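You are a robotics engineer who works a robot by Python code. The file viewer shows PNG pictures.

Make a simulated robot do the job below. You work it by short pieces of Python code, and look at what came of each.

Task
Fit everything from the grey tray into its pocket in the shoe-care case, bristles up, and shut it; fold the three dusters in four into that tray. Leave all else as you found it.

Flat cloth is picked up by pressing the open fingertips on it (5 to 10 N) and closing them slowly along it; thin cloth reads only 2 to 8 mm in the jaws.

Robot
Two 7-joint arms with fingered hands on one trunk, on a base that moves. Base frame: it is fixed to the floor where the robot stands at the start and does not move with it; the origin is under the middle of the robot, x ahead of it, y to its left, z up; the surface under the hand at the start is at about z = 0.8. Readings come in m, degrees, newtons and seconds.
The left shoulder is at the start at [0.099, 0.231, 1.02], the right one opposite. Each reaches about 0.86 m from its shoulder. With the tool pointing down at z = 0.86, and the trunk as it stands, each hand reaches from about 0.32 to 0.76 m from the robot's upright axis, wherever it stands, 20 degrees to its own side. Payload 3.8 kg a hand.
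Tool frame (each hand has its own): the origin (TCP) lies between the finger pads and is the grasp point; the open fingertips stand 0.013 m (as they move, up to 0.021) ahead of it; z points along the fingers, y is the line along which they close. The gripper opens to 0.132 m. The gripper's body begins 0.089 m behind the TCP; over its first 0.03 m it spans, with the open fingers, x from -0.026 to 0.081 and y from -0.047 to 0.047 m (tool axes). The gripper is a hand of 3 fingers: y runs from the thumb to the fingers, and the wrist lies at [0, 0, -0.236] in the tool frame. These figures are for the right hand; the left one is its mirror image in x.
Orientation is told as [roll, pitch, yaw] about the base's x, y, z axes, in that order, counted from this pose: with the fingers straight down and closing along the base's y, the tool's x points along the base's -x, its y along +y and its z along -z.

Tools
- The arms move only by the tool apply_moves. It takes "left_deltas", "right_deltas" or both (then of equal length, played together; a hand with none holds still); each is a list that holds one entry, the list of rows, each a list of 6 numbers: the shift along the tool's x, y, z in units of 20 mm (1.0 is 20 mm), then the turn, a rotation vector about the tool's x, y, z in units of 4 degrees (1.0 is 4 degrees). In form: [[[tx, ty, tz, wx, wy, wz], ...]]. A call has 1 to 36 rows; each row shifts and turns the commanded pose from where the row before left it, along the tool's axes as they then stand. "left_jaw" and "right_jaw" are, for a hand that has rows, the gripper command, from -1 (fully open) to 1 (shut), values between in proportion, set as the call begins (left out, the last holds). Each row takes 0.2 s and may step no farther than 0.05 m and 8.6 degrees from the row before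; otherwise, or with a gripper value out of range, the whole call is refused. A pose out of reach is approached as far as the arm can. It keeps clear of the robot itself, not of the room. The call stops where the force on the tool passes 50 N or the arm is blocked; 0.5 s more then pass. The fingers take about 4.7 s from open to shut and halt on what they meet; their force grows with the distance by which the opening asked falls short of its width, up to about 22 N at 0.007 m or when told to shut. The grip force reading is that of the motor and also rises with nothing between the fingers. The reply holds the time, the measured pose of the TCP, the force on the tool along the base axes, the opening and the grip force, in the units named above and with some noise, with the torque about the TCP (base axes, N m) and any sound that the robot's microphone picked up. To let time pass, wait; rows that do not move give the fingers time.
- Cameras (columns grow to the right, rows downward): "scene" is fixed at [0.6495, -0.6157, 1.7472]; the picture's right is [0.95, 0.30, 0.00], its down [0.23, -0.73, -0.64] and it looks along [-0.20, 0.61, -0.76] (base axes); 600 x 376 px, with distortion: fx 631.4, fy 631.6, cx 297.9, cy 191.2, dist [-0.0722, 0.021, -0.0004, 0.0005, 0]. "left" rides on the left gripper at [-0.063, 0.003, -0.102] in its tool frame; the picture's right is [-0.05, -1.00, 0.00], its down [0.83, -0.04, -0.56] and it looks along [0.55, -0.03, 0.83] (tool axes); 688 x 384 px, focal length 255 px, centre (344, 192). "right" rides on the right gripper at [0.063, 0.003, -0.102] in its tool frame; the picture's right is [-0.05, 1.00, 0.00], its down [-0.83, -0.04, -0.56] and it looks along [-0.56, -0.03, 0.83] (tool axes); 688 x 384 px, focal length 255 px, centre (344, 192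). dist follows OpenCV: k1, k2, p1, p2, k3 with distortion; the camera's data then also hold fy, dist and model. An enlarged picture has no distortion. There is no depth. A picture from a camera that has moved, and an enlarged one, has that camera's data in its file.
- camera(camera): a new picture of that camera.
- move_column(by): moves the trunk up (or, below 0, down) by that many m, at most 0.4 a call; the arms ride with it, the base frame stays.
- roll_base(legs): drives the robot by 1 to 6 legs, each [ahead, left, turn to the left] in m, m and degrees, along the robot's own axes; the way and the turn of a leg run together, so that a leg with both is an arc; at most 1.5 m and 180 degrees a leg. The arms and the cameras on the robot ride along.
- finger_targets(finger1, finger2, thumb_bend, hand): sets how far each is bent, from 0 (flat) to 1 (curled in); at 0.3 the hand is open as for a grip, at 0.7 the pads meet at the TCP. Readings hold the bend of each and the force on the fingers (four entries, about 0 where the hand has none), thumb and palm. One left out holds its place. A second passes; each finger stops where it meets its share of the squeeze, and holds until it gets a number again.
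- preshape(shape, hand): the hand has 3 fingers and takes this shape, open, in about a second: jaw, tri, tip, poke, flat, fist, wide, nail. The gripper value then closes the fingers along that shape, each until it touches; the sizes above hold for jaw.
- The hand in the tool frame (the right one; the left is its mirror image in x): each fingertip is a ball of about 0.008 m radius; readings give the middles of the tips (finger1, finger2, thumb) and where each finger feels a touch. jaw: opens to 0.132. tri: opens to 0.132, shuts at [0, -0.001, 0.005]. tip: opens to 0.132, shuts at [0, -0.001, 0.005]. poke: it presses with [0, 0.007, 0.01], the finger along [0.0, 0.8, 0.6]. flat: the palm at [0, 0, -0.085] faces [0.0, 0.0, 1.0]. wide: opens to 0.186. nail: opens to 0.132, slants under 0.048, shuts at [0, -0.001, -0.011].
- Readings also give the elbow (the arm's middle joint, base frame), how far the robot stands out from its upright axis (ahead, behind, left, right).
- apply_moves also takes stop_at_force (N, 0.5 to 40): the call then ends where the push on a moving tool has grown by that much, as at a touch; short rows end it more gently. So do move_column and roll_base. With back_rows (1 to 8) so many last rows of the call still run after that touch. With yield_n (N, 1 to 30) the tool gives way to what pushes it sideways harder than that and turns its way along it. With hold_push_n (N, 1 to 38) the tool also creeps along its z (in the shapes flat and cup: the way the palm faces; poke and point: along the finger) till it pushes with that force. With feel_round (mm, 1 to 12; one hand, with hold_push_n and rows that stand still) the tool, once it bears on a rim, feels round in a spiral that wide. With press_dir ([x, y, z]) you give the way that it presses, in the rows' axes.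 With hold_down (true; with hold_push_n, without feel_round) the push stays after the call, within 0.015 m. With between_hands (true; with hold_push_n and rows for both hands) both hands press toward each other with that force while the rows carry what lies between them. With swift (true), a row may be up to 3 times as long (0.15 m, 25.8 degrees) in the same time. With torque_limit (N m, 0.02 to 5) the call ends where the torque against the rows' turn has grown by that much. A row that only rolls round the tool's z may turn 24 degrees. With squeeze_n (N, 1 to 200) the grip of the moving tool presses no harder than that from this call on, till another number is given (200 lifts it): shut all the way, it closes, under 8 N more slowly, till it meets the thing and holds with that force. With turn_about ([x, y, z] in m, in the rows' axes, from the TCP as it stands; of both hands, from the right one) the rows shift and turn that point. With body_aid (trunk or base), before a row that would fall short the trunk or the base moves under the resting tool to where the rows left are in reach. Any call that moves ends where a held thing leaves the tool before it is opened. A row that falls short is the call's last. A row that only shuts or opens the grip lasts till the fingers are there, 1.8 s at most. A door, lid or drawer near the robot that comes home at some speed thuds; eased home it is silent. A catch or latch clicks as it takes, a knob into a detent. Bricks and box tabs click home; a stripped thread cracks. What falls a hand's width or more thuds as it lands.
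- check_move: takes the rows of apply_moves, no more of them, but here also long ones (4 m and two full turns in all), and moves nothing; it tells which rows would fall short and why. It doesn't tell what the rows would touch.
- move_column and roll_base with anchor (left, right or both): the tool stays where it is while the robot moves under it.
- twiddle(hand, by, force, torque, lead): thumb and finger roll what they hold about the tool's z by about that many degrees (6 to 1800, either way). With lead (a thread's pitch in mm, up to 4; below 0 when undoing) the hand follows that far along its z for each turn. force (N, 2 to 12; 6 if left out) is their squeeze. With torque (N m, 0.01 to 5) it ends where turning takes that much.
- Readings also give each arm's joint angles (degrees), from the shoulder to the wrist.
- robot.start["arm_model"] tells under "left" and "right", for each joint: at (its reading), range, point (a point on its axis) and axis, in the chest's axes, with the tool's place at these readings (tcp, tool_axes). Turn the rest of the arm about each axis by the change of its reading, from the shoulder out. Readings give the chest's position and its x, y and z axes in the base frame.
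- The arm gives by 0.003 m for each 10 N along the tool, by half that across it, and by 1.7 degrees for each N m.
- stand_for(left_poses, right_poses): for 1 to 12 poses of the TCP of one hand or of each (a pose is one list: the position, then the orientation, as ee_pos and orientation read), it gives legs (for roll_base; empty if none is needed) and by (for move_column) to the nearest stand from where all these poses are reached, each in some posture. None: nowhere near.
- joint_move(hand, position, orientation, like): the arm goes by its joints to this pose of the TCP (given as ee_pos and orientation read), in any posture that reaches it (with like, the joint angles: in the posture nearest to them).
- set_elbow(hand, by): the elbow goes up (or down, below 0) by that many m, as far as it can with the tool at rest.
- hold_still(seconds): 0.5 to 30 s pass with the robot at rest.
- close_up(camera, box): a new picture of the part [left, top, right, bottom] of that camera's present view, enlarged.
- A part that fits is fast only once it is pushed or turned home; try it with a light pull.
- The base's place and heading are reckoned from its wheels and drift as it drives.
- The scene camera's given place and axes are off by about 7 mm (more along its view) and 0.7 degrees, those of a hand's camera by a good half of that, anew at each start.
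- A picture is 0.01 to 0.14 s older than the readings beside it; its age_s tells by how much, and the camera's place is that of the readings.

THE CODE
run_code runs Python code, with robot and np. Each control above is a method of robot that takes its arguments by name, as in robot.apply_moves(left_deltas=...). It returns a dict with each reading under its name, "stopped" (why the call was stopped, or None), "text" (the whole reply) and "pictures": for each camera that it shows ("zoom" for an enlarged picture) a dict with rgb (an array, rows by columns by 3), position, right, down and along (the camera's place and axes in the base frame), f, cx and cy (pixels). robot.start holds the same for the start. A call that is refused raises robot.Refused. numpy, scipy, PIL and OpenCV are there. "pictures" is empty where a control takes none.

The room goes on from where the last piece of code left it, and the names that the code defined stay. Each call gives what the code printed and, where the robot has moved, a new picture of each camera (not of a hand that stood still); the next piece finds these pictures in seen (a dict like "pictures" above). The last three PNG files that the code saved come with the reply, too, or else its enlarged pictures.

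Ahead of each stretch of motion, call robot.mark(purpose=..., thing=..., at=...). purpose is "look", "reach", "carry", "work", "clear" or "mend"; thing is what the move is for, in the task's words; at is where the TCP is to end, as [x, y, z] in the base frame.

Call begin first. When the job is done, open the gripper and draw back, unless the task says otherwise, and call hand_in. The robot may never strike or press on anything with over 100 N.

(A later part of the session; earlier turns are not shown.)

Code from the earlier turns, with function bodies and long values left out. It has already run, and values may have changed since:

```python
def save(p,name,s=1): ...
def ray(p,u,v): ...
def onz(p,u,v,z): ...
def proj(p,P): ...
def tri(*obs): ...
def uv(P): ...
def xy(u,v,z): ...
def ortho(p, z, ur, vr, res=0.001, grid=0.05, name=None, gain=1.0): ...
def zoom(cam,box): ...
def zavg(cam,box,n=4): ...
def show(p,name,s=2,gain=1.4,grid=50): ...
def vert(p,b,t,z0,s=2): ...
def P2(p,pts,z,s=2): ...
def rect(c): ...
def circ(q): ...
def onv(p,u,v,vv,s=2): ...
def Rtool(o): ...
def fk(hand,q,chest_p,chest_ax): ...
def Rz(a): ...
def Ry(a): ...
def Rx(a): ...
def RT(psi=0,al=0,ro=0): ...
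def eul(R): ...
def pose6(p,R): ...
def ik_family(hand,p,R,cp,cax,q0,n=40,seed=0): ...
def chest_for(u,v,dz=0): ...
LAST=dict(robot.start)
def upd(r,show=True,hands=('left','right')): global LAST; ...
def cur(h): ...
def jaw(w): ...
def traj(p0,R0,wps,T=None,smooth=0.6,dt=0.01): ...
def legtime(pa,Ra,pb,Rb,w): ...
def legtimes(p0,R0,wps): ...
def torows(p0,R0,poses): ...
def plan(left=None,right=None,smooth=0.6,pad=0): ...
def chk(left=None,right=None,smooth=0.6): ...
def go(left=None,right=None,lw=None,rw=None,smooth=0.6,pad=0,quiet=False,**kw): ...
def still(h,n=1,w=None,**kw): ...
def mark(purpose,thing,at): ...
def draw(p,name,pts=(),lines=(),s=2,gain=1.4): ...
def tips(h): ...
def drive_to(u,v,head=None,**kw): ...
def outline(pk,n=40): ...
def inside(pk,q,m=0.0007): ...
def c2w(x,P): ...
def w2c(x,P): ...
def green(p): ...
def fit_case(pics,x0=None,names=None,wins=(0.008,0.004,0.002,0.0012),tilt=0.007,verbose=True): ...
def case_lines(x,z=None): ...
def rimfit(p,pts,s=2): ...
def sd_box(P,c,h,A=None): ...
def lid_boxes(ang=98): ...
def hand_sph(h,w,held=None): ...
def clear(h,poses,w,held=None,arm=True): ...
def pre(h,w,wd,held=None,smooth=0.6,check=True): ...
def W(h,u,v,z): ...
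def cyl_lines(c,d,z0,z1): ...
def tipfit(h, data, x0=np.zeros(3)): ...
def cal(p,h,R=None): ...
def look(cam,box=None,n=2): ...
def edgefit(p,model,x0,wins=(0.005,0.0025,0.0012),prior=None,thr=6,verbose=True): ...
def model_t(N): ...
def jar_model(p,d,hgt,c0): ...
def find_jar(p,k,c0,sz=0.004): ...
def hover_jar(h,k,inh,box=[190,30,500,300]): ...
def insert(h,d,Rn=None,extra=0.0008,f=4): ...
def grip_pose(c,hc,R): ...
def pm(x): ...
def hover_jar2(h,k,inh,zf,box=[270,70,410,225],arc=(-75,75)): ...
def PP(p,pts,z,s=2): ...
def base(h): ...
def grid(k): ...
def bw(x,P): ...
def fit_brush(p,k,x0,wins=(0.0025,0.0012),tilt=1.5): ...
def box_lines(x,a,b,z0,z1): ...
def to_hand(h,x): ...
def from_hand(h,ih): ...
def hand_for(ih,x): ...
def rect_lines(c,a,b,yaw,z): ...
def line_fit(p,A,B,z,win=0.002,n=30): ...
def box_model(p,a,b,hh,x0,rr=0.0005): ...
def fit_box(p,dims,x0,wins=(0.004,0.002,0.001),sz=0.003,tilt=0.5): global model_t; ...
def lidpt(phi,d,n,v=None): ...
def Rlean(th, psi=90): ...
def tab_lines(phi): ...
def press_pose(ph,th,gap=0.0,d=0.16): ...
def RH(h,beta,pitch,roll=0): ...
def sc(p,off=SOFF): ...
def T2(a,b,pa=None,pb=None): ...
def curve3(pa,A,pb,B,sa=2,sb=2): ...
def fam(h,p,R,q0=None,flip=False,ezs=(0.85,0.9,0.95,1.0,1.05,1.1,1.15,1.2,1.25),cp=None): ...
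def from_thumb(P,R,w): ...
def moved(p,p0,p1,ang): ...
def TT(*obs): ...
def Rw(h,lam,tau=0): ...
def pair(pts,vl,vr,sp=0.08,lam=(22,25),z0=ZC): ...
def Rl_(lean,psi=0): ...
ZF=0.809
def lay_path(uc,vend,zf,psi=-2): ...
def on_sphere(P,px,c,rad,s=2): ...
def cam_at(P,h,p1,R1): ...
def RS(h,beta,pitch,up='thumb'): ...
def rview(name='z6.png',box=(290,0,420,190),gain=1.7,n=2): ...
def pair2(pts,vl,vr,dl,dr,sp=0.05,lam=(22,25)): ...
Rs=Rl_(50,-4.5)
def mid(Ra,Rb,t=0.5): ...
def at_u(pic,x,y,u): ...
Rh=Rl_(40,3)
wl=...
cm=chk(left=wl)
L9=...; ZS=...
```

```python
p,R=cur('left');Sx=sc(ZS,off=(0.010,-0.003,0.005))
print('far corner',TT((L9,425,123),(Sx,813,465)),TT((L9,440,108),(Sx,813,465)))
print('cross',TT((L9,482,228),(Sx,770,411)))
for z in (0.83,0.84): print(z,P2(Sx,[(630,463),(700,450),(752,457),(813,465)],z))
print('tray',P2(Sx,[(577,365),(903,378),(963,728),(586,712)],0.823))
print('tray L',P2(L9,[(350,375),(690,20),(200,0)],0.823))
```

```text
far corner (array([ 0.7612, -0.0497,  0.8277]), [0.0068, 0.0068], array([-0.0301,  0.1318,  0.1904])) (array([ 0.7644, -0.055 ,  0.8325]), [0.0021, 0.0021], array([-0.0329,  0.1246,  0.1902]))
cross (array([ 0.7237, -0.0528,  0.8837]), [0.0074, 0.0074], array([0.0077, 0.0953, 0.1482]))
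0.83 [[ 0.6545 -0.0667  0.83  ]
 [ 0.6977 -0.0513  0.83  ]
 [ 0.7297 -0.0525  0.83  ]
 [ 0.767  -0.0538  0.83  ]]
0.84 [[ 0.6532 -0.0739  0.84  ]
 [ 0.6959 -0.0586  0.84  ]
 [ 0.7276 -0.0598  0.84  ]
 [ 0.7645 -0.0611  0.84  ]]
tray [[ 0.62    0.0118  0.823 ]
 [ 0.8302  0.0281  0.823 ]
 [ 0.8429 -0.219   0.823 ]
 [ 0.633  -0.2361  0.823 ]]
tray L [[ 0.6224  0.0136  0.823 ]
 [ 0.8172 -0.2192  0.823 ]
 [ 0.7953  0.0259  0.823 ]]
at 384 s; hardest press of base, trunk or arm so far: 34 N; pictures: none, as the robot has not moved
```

```python
wl=[(xy(0.736,-0.045,ZF+0.228),Rh,0.06),(xy(0.737,-0.082,ZF+0.208),Rh,0.06),(xy(0.738,-0.14,ZF+0.155),Rh,0.07),(xy(0.738,-0.195,ZF+0.103),Rh,0.06)]
cm=chk(left=wl)
if 'every row' in cm['text']:
    mark('work','yellow duster',wl[-1][0])
    r=go(left=wl,squeeze_n=15)
    L9=look('left');show(L9,'a.png');ZS=look('scene',[370,170,550,350],n=2);show(ZS,'c.png')
```

```text
21 rows: every row is in reach
left fingertips at the last pose, as now bent (base frame): [[0.772, -0.05, 0.899], [0.749, -0.057, 0.9], [0.763, -0.064, 0.911]]
t=388.8 stopped=None
  left uv [ 0.7384 -0.1949  0.9117] ro/al/psi [-39.9  -0.1   3. ] F [-0.6, 0.4, -0.2] w 0.0 gf 14.5 ff [0.0, 0.1, 0.1, 0.0, 0.0, 0.1] elb [0.501 0.148 1.071] q [133  26 -84  43 -49  64 -48]
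  TEXT: left joints allow a turn about the tool's z of: [130.0, -240.0] | hardest press of base, trunk or arm so far: 34 N | stops so far: 1
at 389 s; hardest press of base, trunk or arm so far: 34 N; pictures: scene, left, a.png, c.png
```

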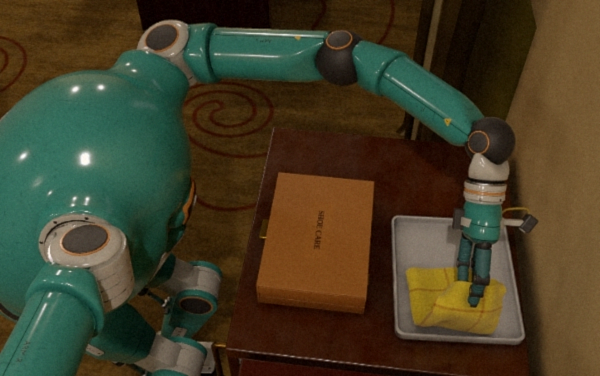

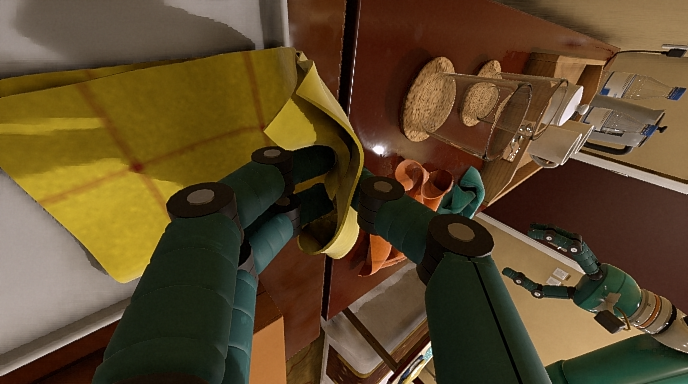

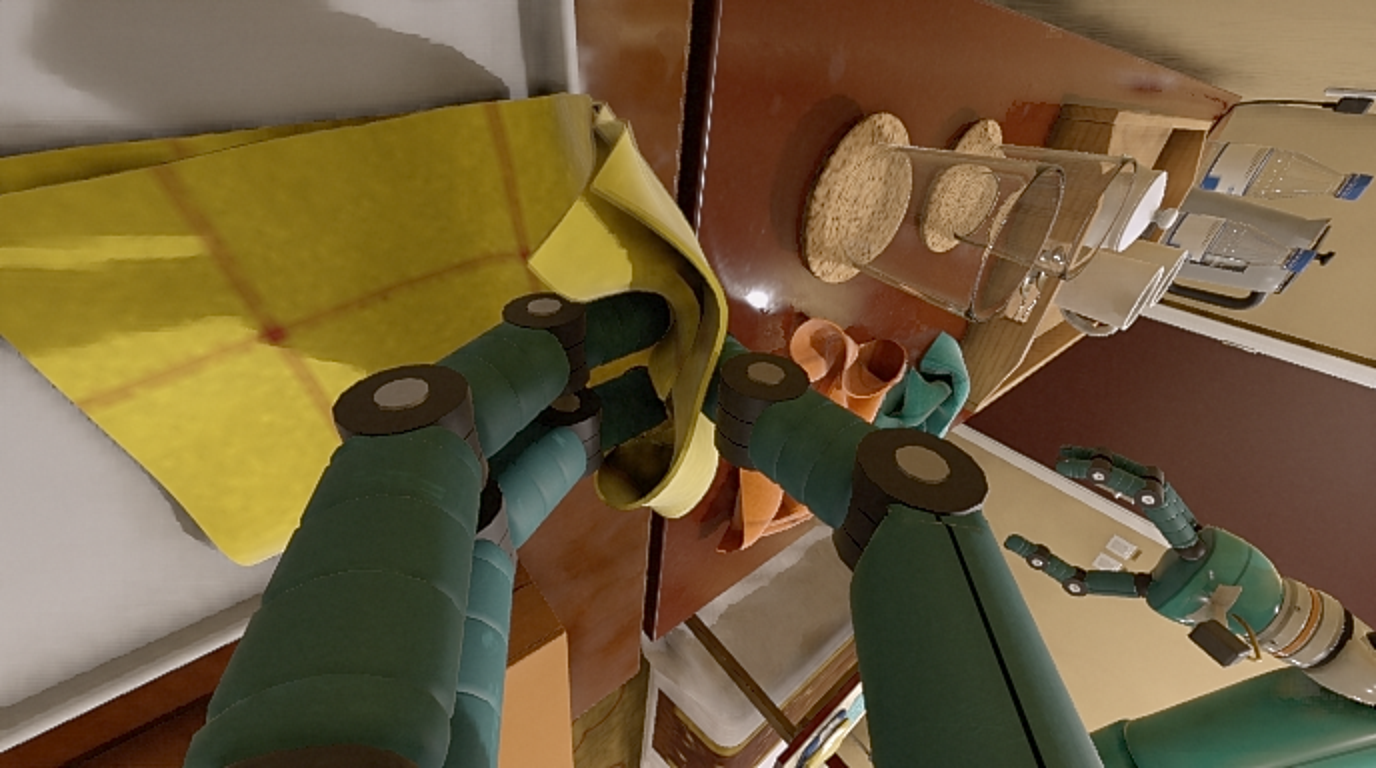

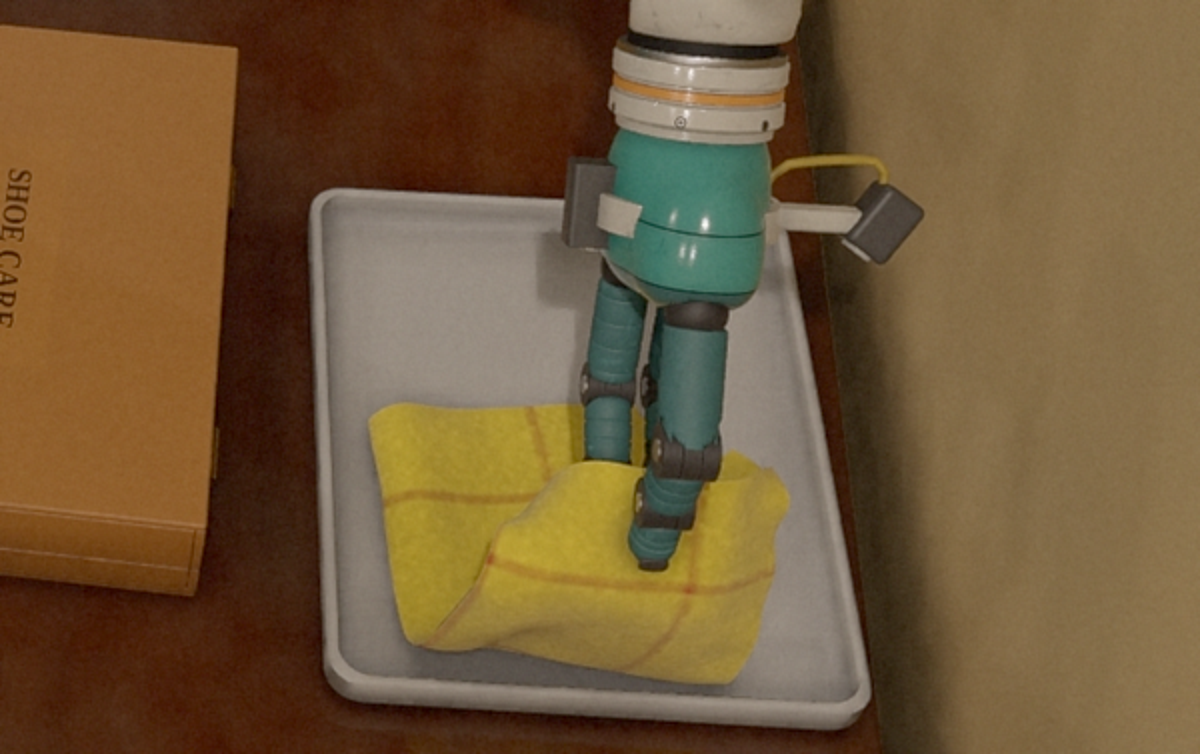

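```python
p,R=cur('left');Sx=sc(ZS,off=(0.010,-0.003,0.005))
print(P2(L9,[(78,408),(273,335),(525,257),(240,565),(157,166),(497,102),(0,335),(172,140)],0.813))
print(P2(Sx,[(530,407),(372,415),(384,499),(410,640),(620,405)],0.813))
print(TT((L9,78,408),(Sx,530,407)))
for z in (0.895,0.905):print(z,P2(Sx,[(690,590),(493,560),(772,572)],z))
print(np.round([uv(t) for t in tips('left')],4))
ortho(L9,0.813,(0.62,0.84),(-0.24,-0.02),res=0.0003,grid=0.02,name='c.png',gain=1.4)
```

```text
[[ 0.714  -0.083   0.813 ]
 [ 0.7238 -0.1247  0.813 ]
 [ 0.736  -0.2014  0.813 ]
 [ 0.6464 -0.0949  0.813 ]
 [ 0.769  -0.1155  0.813 ]
 [ 0.785  -0.1964  0.813 ]
 [ 0.7351 -0.0789  0.813 ]
 [ 0.7744 -0.1198  0.813 ]]
[[ 0.717  -0.0845  0.813 ]
 [ 0.6501 -0.0972  0.813 ]
 [ 0.6558 -0.1381  0.813 ]
 [ 0.667  -0.2024  0.813 ]
 [ 0.7552 -0.0786  0.813 ]]
(array([ 0.716 , -0.0847,  0.8154]), [0.0013, 0.0013], array([0.0168, 0.1471, 0.0025]))
0.895 [[ 0.7584 -0.2142  0.895 ]
 [ 0.6862 -0.2107  0.895 ]
 [ 0.7891 -0.2026  0.895 ]]
0.905 [[ 0.7558 -0.2201  0.905 ]
 [ 0.6845 -0.2167  0.905 ]
 [ 0.7862 -0.2087  0.905 ]]
[[ 0.75   -0.1883  0.898 ]
 [ 0.7259 -0.1912  0.9002]
 [ 0.7384 -0.2011  0.9101]]
at 389 s; hardest press of base, trunk or arm so far: 34 N; pictures: c.png
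```

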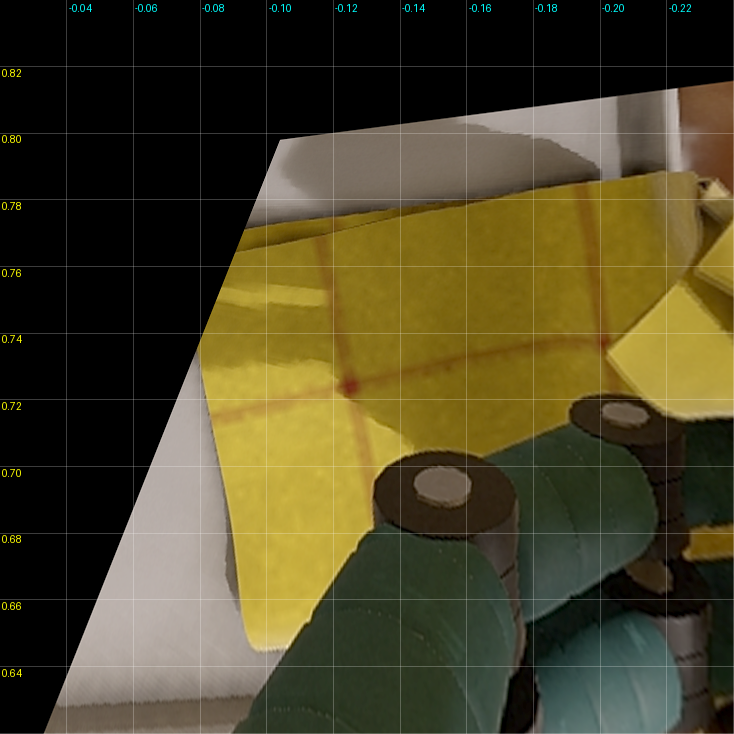

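```python
wl=[(xy(0.729,-0.178,ZF+0.098),Rl_(39,7),0.05,20),(xy(0.719,-0.150,ZF+0.079),Rl_(37,10),0.05,20),(xy(0.713,-0.129,ZF+0.055),Rl_(35,11),0.05,20),(xy(0.711,-0.119,ZF+0.036),Rl_(35,11),0.04,20)]
cm=chk(left=wl)
if 'every row' in cm['text']:
    mark('work','yellow duster',wl[-1][0])
    r=go(left=wl,squeeze_n=15)
    L9=look('left');show(L9,'a.png');ZS=look('scene',[380,220,520,345],n=3);show(ZS,'c.png')
```

```text
15 rows: every row is in reach
left fingertips at the last pose, as now bent (base frame): [[0.729, 0.022, 0.833], [0.708, 0.012, 0.834], [0.723, 0.005, 0.843]]
t=392.4 stopped=None
  left uv [ 0.7109 -0.1193  0.8454] ro/al/psi [-35.4   0.1  10.7] F [-0.7, 0.5, -0.2] w 0.0 gf 15.2 ff [0.0, 0.0, 0.0, 0.2, 0.0, 0.0] elb [0.498 0.244 1.079] q [131  43 -94  74 -56  49 -31]
  TEXT: left joints allow a turn about the tool's z of: [150.0, -250.0] | hardest press of base, trunk or arm so far: 34 N | stops so far: 1
at 392 s; hardest press of base, trunk or arm so far: 34 N; pictures: scene, left, a.png, c.png
```

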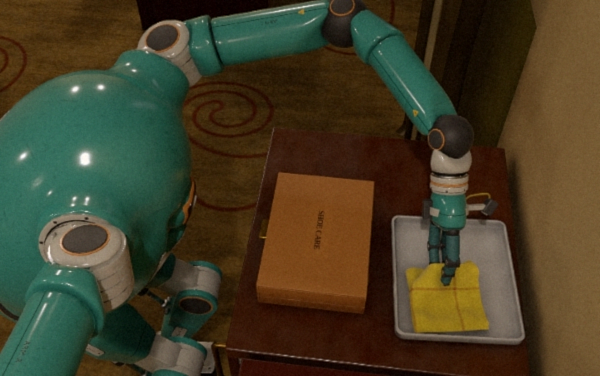

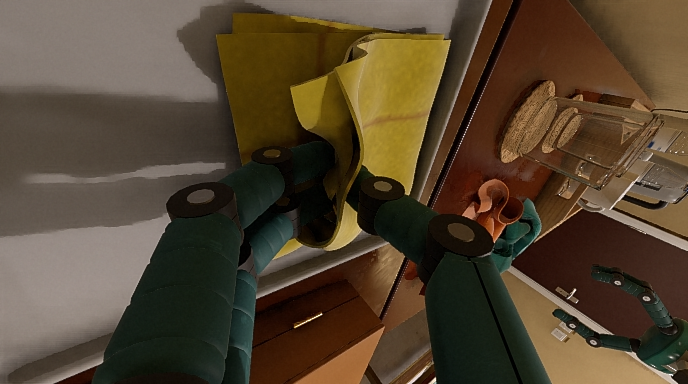

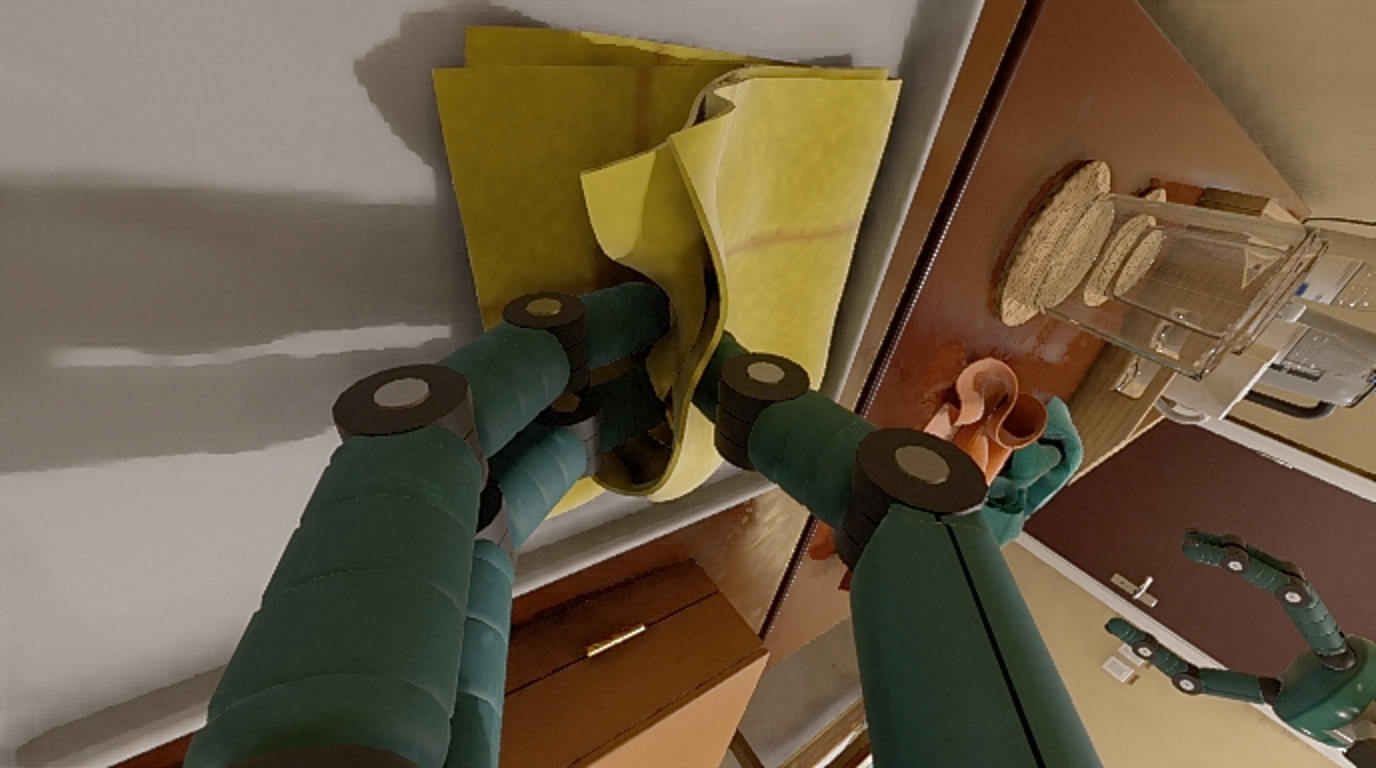

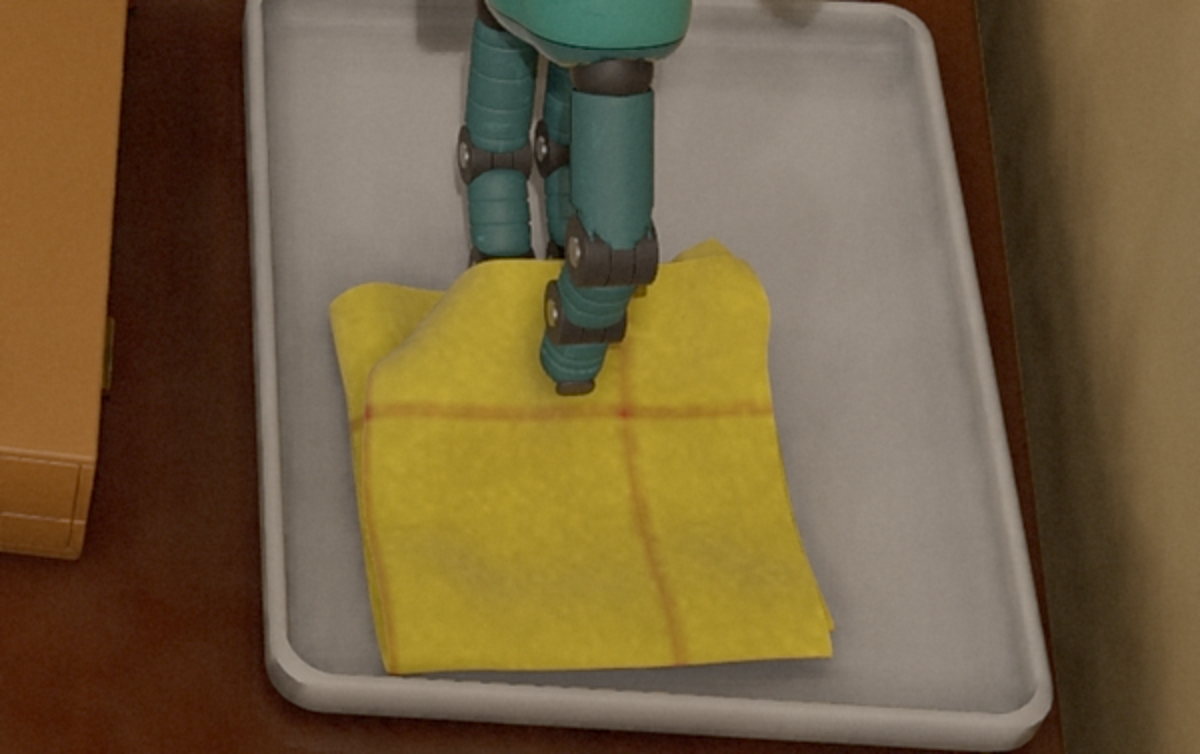

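```python
p,R=cur('left');Sx=sc(ZS,off=(0.010,-0.003,0.005))
print('fold far',TT((L9,900,80),(Sx,832,658)),TT((L9,888,70),(Sx,832,630)))
print('fold stripe',TT((L9,852,230),(Sx,680,665)))
print('end',P2(L9,[(433,70),(467,27),(482,312)],0.813), P2(Sx,[(712,240),(332,305)],0.813))
for z in (0.816,0.82):print(P2(Sx,[(390,673),(680,665),(832,658)],z))
Zf=look('scene',[405,305,495,345],n=4);show(Zf,'a.png',gain=1.2)
```

```text
fold far (array([ 0.7864, -0.2002,  0.8176]), [0.0007, 0.0007], array([-0.0591, -0.0602,  0.0767])) (array([ 0.787 , -0.1919,  0.8184]), [0.0005, 0.0005], array([-0.0613, -0.0541,  0.0715]))
fold stripe (array([ 0.7436, -0.206 ,  0.8154]), [0.0025, 0.0025], array([-0.0161, -0.057 ,  0.0773]))
end [[ 0.7614 -0.0741  0.813 ]
 [ 0.7691 -0.0797  0.813 ]
 [ 0.7155 -0.0833  0.813 ]] [[ 0.762  -0.0615  0.813 ]
 [ 0.6493 -0.0992  0.813 ]]
[[ 0.6669 -0.2193  0.816 ]
 [ 0.746  -0.2067  0.816 ]
 [ 0.7876 -0.1992  0.816 ]]
[[ 0.6663 -0.2214  0.82  ]
 [ 0.7451 -0.2089  0.82  ]
 [ 0.7865 -0.2015  0.82  ]]
at 392 s; hardest press of base, trunk or arm so far: 34 N; pictures: a.png
```

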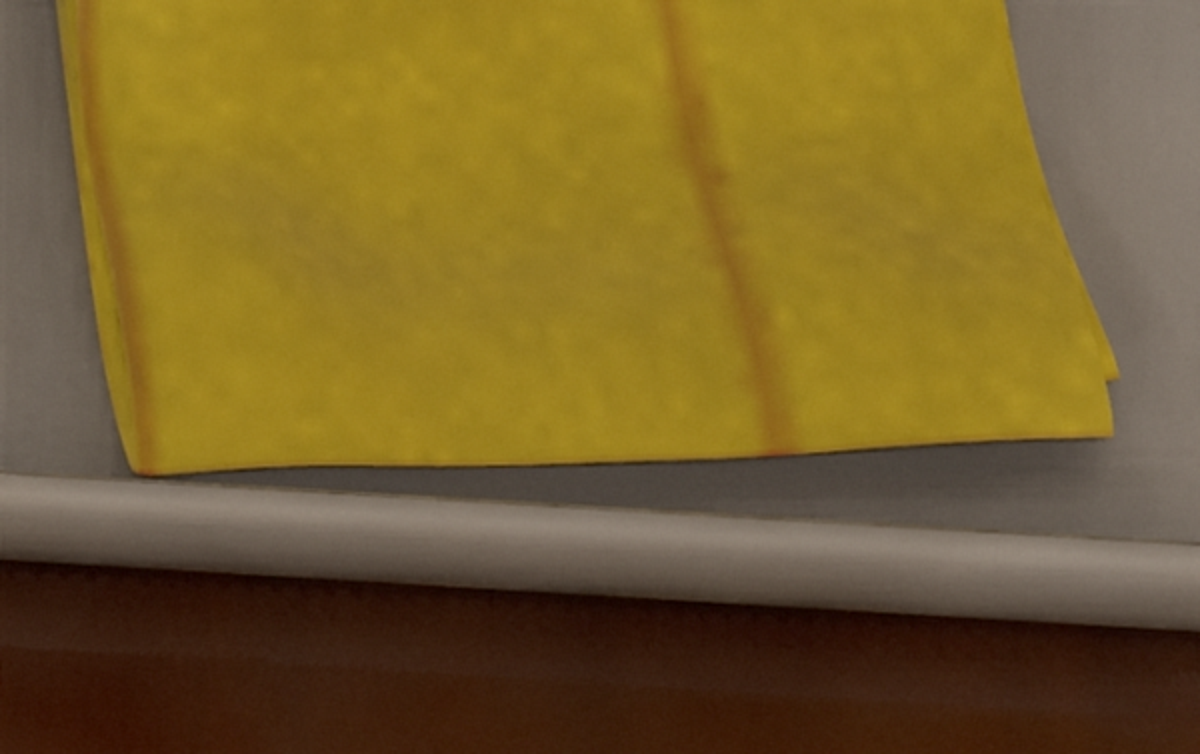

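```python
Rr_=Rl_(35,11)
wl=[(xy(0.7095,-0.113,ZF+0.037),Rr_,0.012),(xy(0.703,-0.078,ZF+0.041),Rr_,0.05),(xy(0.695,-0.045,ZF+0.075),Rr_,0.08)]
mark('clear','yellow duster',wl[-1][0])
still('left',1,w=0.016)
r=go(left=wl[1:])
L9=look('left');show(L9,'a.png');ZS=look('scene',[380,220,520,345],n=3);show(ZS,'c.png')
```

```text
t=393.5 stopped=None
  left uv [ 0.7111 -0.1192  0.8454] ro/al/psi [-35.3   0.2  10.7] F [-0.9, 0.4, -0.3] w 0.0177 gf 0.0 ff [0.0, 0.1, 0.0, 0.1, 0.0, 0.0] elb [0.498 0.244 1.079] q [131  43 -94  74 -56  49 -31]
  TEXT: left joints allow a turn about the tool's z of: [150.0, -250.0] | hardest press of base, trunk or arm so far: 34 N | stops so far: 1
t=395.8 stopped=None
  left uv [ 0.6939 -0.0458  0.8835] ro/al/psi [-34.9   0.2  11.2] F [-0.5, 0.3, -0.1] w 0.0174 gf 0.1 ff [0.0, 0.1, 0.0, 0.0, 0.0, 0.1] elb [0.472 0.312 1.101] q [133  57 -93  85 -55  53 -31]
  TEXT: left joints allow a turn about the tool's z of: [150.0, -240.0] | hardest press of base, trunk or arm so far: 34 N | stops so far: 1
at 396 s; hardest press of base, trunk or arm so far: 34 N; pictures: scene, left, a.png, c.png
```

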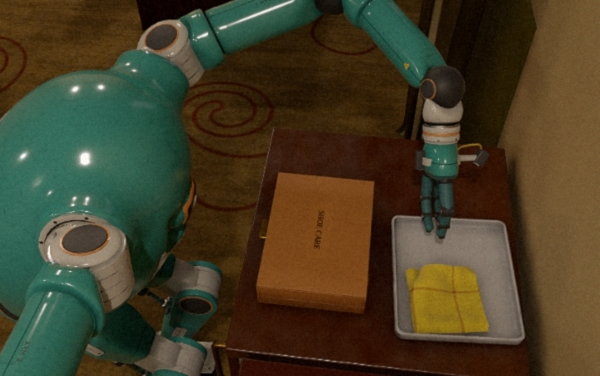

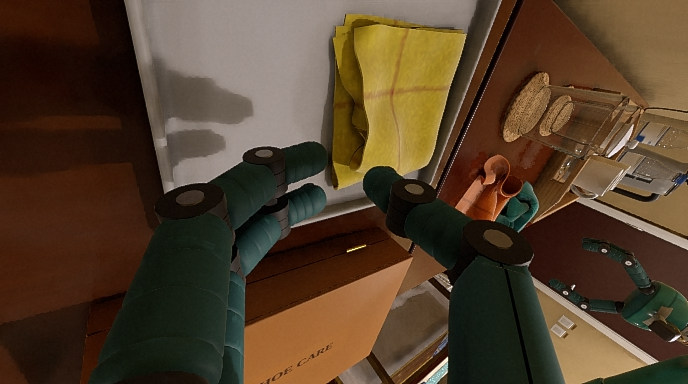

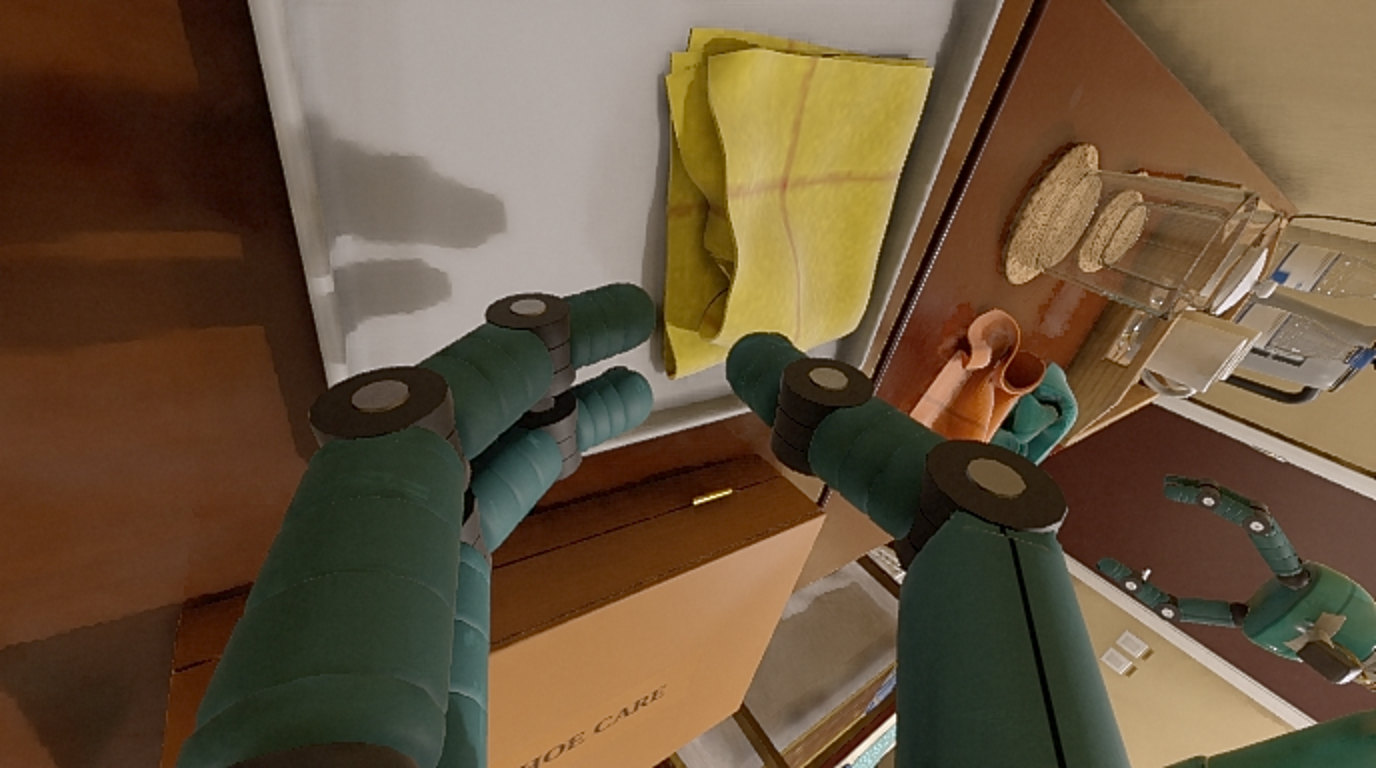

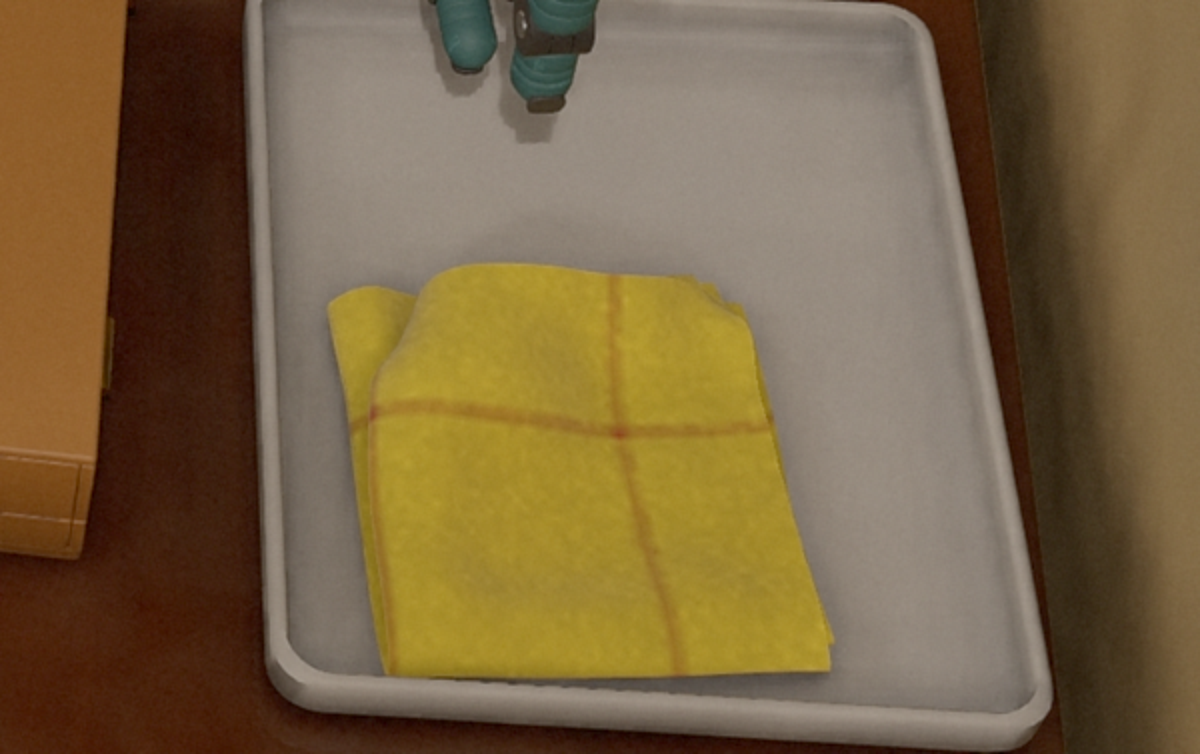

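```python
ZL=look('left',[300,10,480,200],n=3);show(ZL,'a.png',gain=1.7)
ZL2=look('left',[320,90,410,195],n=3);show(ZL2,'b.png',gain=1.9)
p,R=cur('left');Sx=sc(ZS,off=(0.010,-0.003,0.005))
print('stripe end',TT((L9,729,192),(Sx,615,276)))
print('cross',TT((L9,785,186),(Sx,620,434)))
print('far corner',TT((L9,709,56),(Sx,745,315)))
print('near lobe',TT((L9,735,290),(Sx,500,264)),TT((L9,722,335),(Sx,445,272)))
```

```text
stripe end (array([ 0.7287, -0.0909,  0.8315]), [0.0003, 0.0003], array([-0.0255, -0.0121,  0.0718]))
cross (array([ 0.7318, -0.1337,  0.8144]), [0.0004, 0.0004], array([-0.0203, -0.0372,  0.1102]))
far corner (array([ 0.7673, -0.0871,  0.8127]), [0.0031, 0.0031], array([-0.0642, -0.0045,  0.0892]))
near lobe (array([ 0.6962, -0.0969,  0.839 ]), [0.002, 0.002], array([ 0.0075, -0.016 ,  0.0655])) (array([ 0.6793, -0.0994,  0.8363]), [0.0004, 0.0004], array([ 0.0246, -0.0138,  0.0672]))
at 396 s; hardest press of base, trunk or arm so far: 34 N; pictures: a.png, b.png
```

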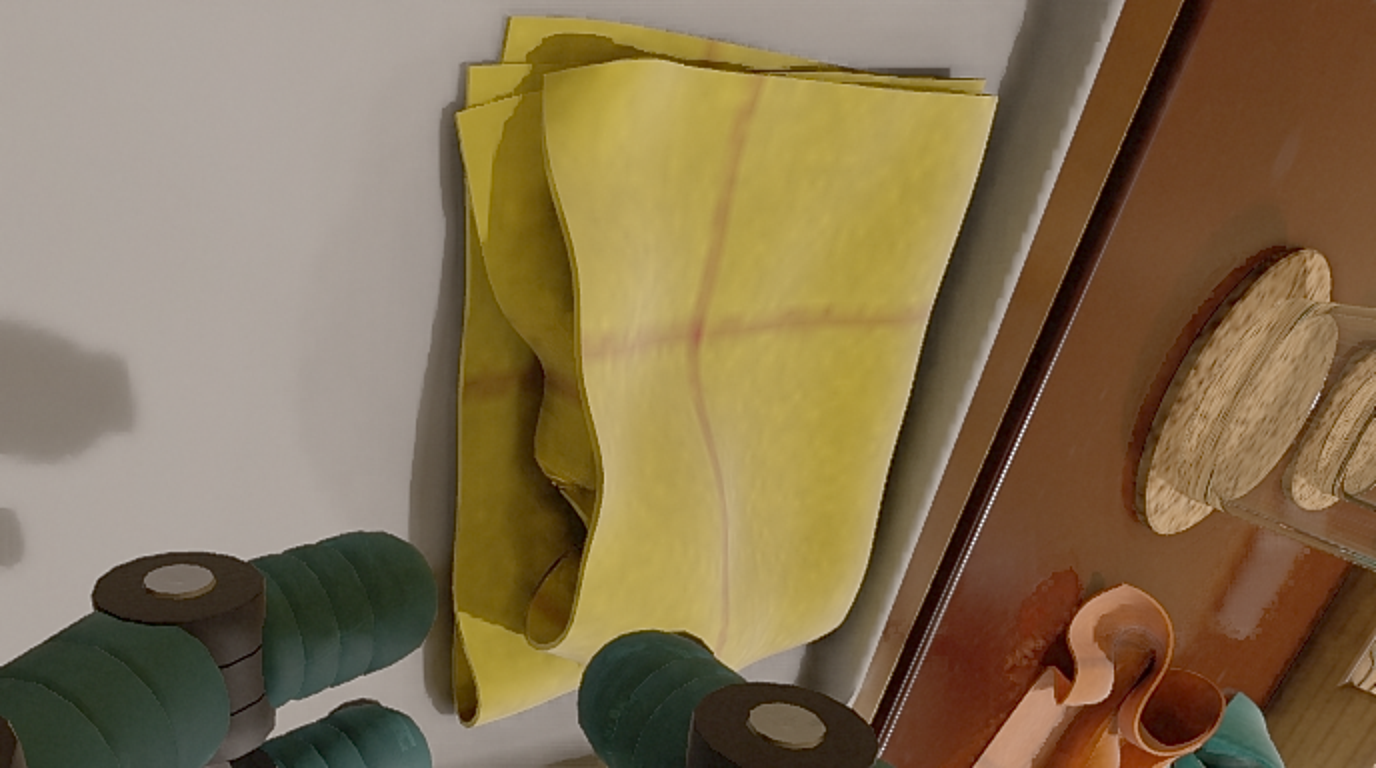

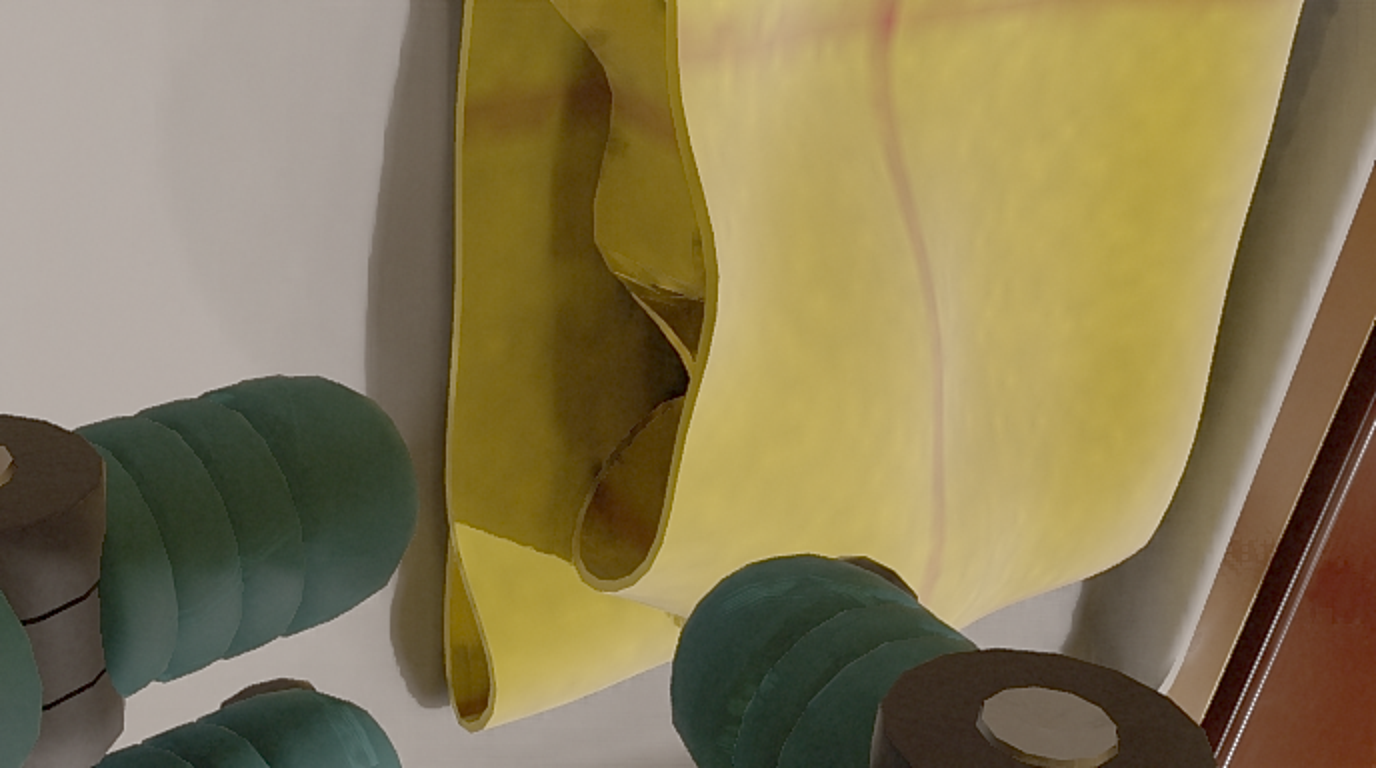

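```python
wl=[(xy(0.728,-0.118,0.868),Rr_,0.08),(xy(0.729,-0.124,0.8415),Rr_,0.05),(xy(0.668,-0.119,0.8405),Rr_,0.04),(xy(0.672,-0.085,0.885),Rr_,0.07)]
cm=chk(left=wl)
if 'every row' in cm['text']:
    mark('work','yellow duster',wl[-2][0])
    r=go(left=wl,smooth=0.4)
    ZL=look('left',[250,0,500,230],n=3);show(ZL,'a.png',gain=1.7);ZS=look('scene',[380,220,520,345],n=3);show(ZS,'c.png')
```

```text
23 rows: every row is in reach
left fingertips at the last pose, as now bent (base frame): [[0.684, 0.052, 0.872], [0.662, 0.044, 0.871], [0.683, 0.023, 0.892]]
t=400.5 stopped=None
  left uv [ 0.672  -0.0842  0.8848] ro/al/psi [-35.   -0.3  11.2] F [-0.8, 0.3, -0.4] w 0.0173 gf 0.1 ff [0.1, 0.0, 0.0, 0.0, 0.1, 0.0] elb [0.476 0.293 1.115] q [136  54 -96  89 -57  48 -24]
  TEXT: left joints allow a turn about the tool's z of: [150.0, -240.0] | hardest press of base, trunk or arm so far: 34 N | stops so far: 1
at 401 s; hardest press of base, trunk or arm so far: 34 N; pictures: scene, left, a.png, c.png
```

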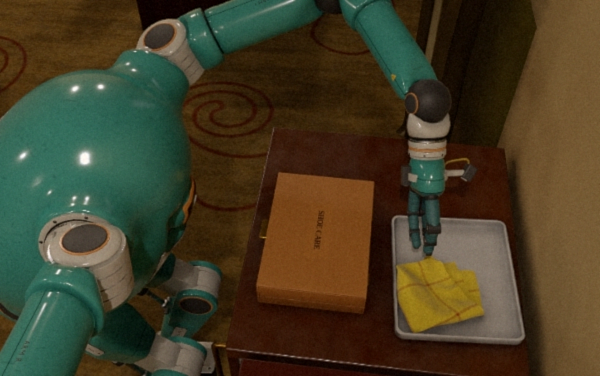

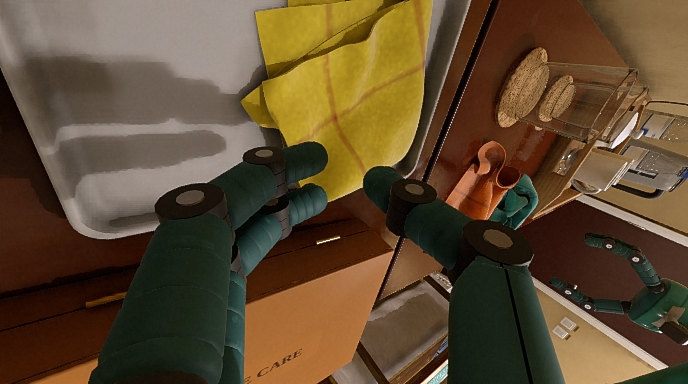

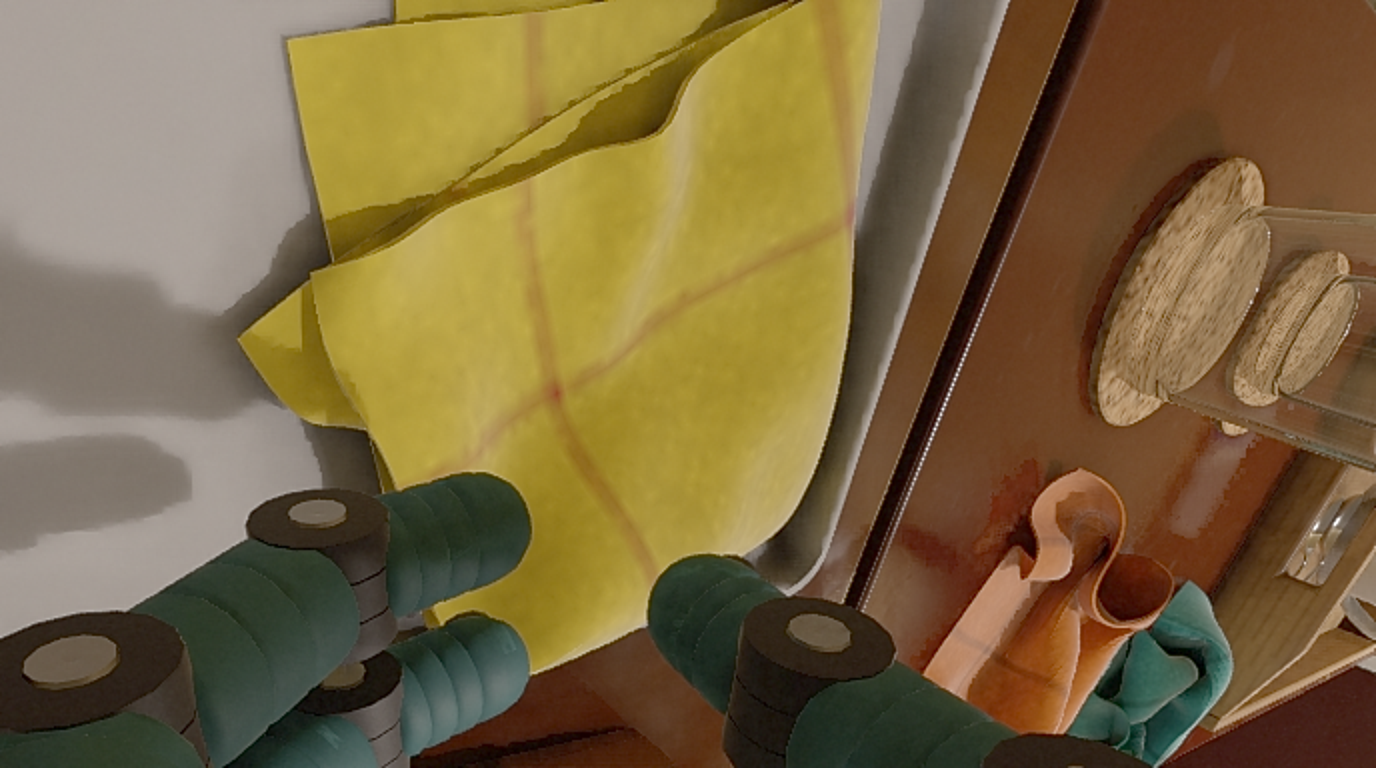

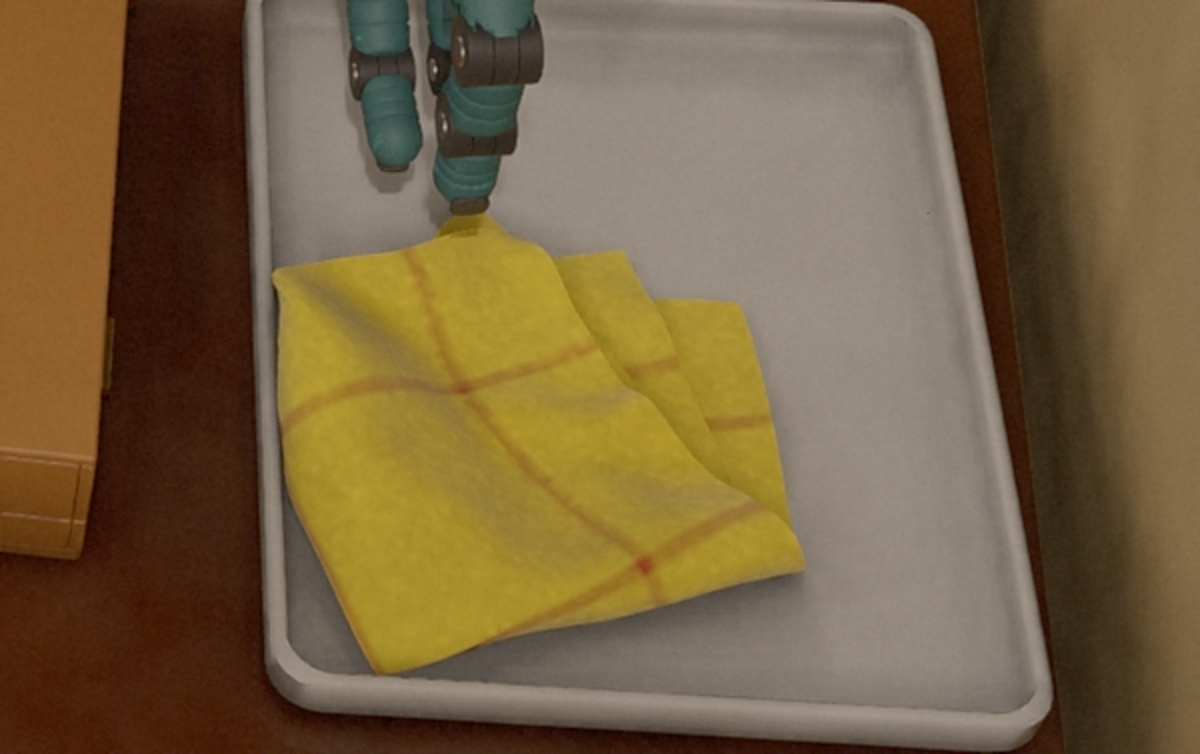

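```python
p,R=cur('left');ZS=look('scene',[380,220,520,345],n=5);Sx=sc(ZS,off=(0.010,-0.003,0.005))
L9=look('left',n=3);show(L9,'b.png',gain=1.6)
print('c4',TT((ZL,312,272),(Sx,540,247)))
print('c3',TT((ZL,238,340),(Sx,487,213)))
print('c2',TT((ZL,288,39),(Sx,625,251)))
print('c1',P2(Sx,[(740,302)],0.811))
print('cross',TT((ZL,555,393),(Sx,463,387)))
print('midcross',TT((ZL,850,213),(Sx,645,566)))
print('edge stripe',TT((ZL,527,180),(Sx,598,345)))
print('bump',TT((ZL,665,130),(Sx,640,392)))
print('near corner',TT((ZL,533,674),(Sx,274,270)))
ortho(Sx,0.817,(0.61,0.85),(-0.25,-0.02),res=0.00025,grid=0.02,name='c.png',gain=1.4)
```

```text
c4 (array([ 0.7074, -0.0707,  0.8143]), [0.0032, 0.0032], array([-0.037 ,  0.0458,  0.0542]))
c3 (array([ 0.6936, -0.0593,  0.8126]), [0.0018, 0.0018], array([-0.0256,  0.0581,  0.0476]))
c2 (array([ 0.7364, -0.066 ,  0.8089]), [0.0004, 0.0004], array([-0.0663,  0.0481,  0.0594]))
c1 [[ 0.7697 -0.0814  0.811 ]]
cross (array([ 0.6874, -0.1236,  0.8143]), [0.0001, 0.0001], array([-0.0071,  0.0064,  0.0816]))
midcross (array([ 0.7347, -0.1837,  0.8275]), [0.0004, 0.0004], array([-0.0418, -0.0569,  0.1101]))
edge stripe (array([ 0.7257, -0.1063,  0.8177]), [0.0004, 0.0004], array([-0.048 ,  0.0124,  0.0736]))
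bump (array([ 0.737 , -0.1269,  0.8271]), [0.0012, 0.0012], array([-0.0551, -0.0114,  0.0788]))
near corner (array([ 0.6319, -0.1107,  0.8418]), [0.0034, 0.0034], array([0.0448, 0.0097, 0.0455]))
at 401 s; hardest press of base, trunk or arm so far: 34 N; pictures: b.png, c.png
```

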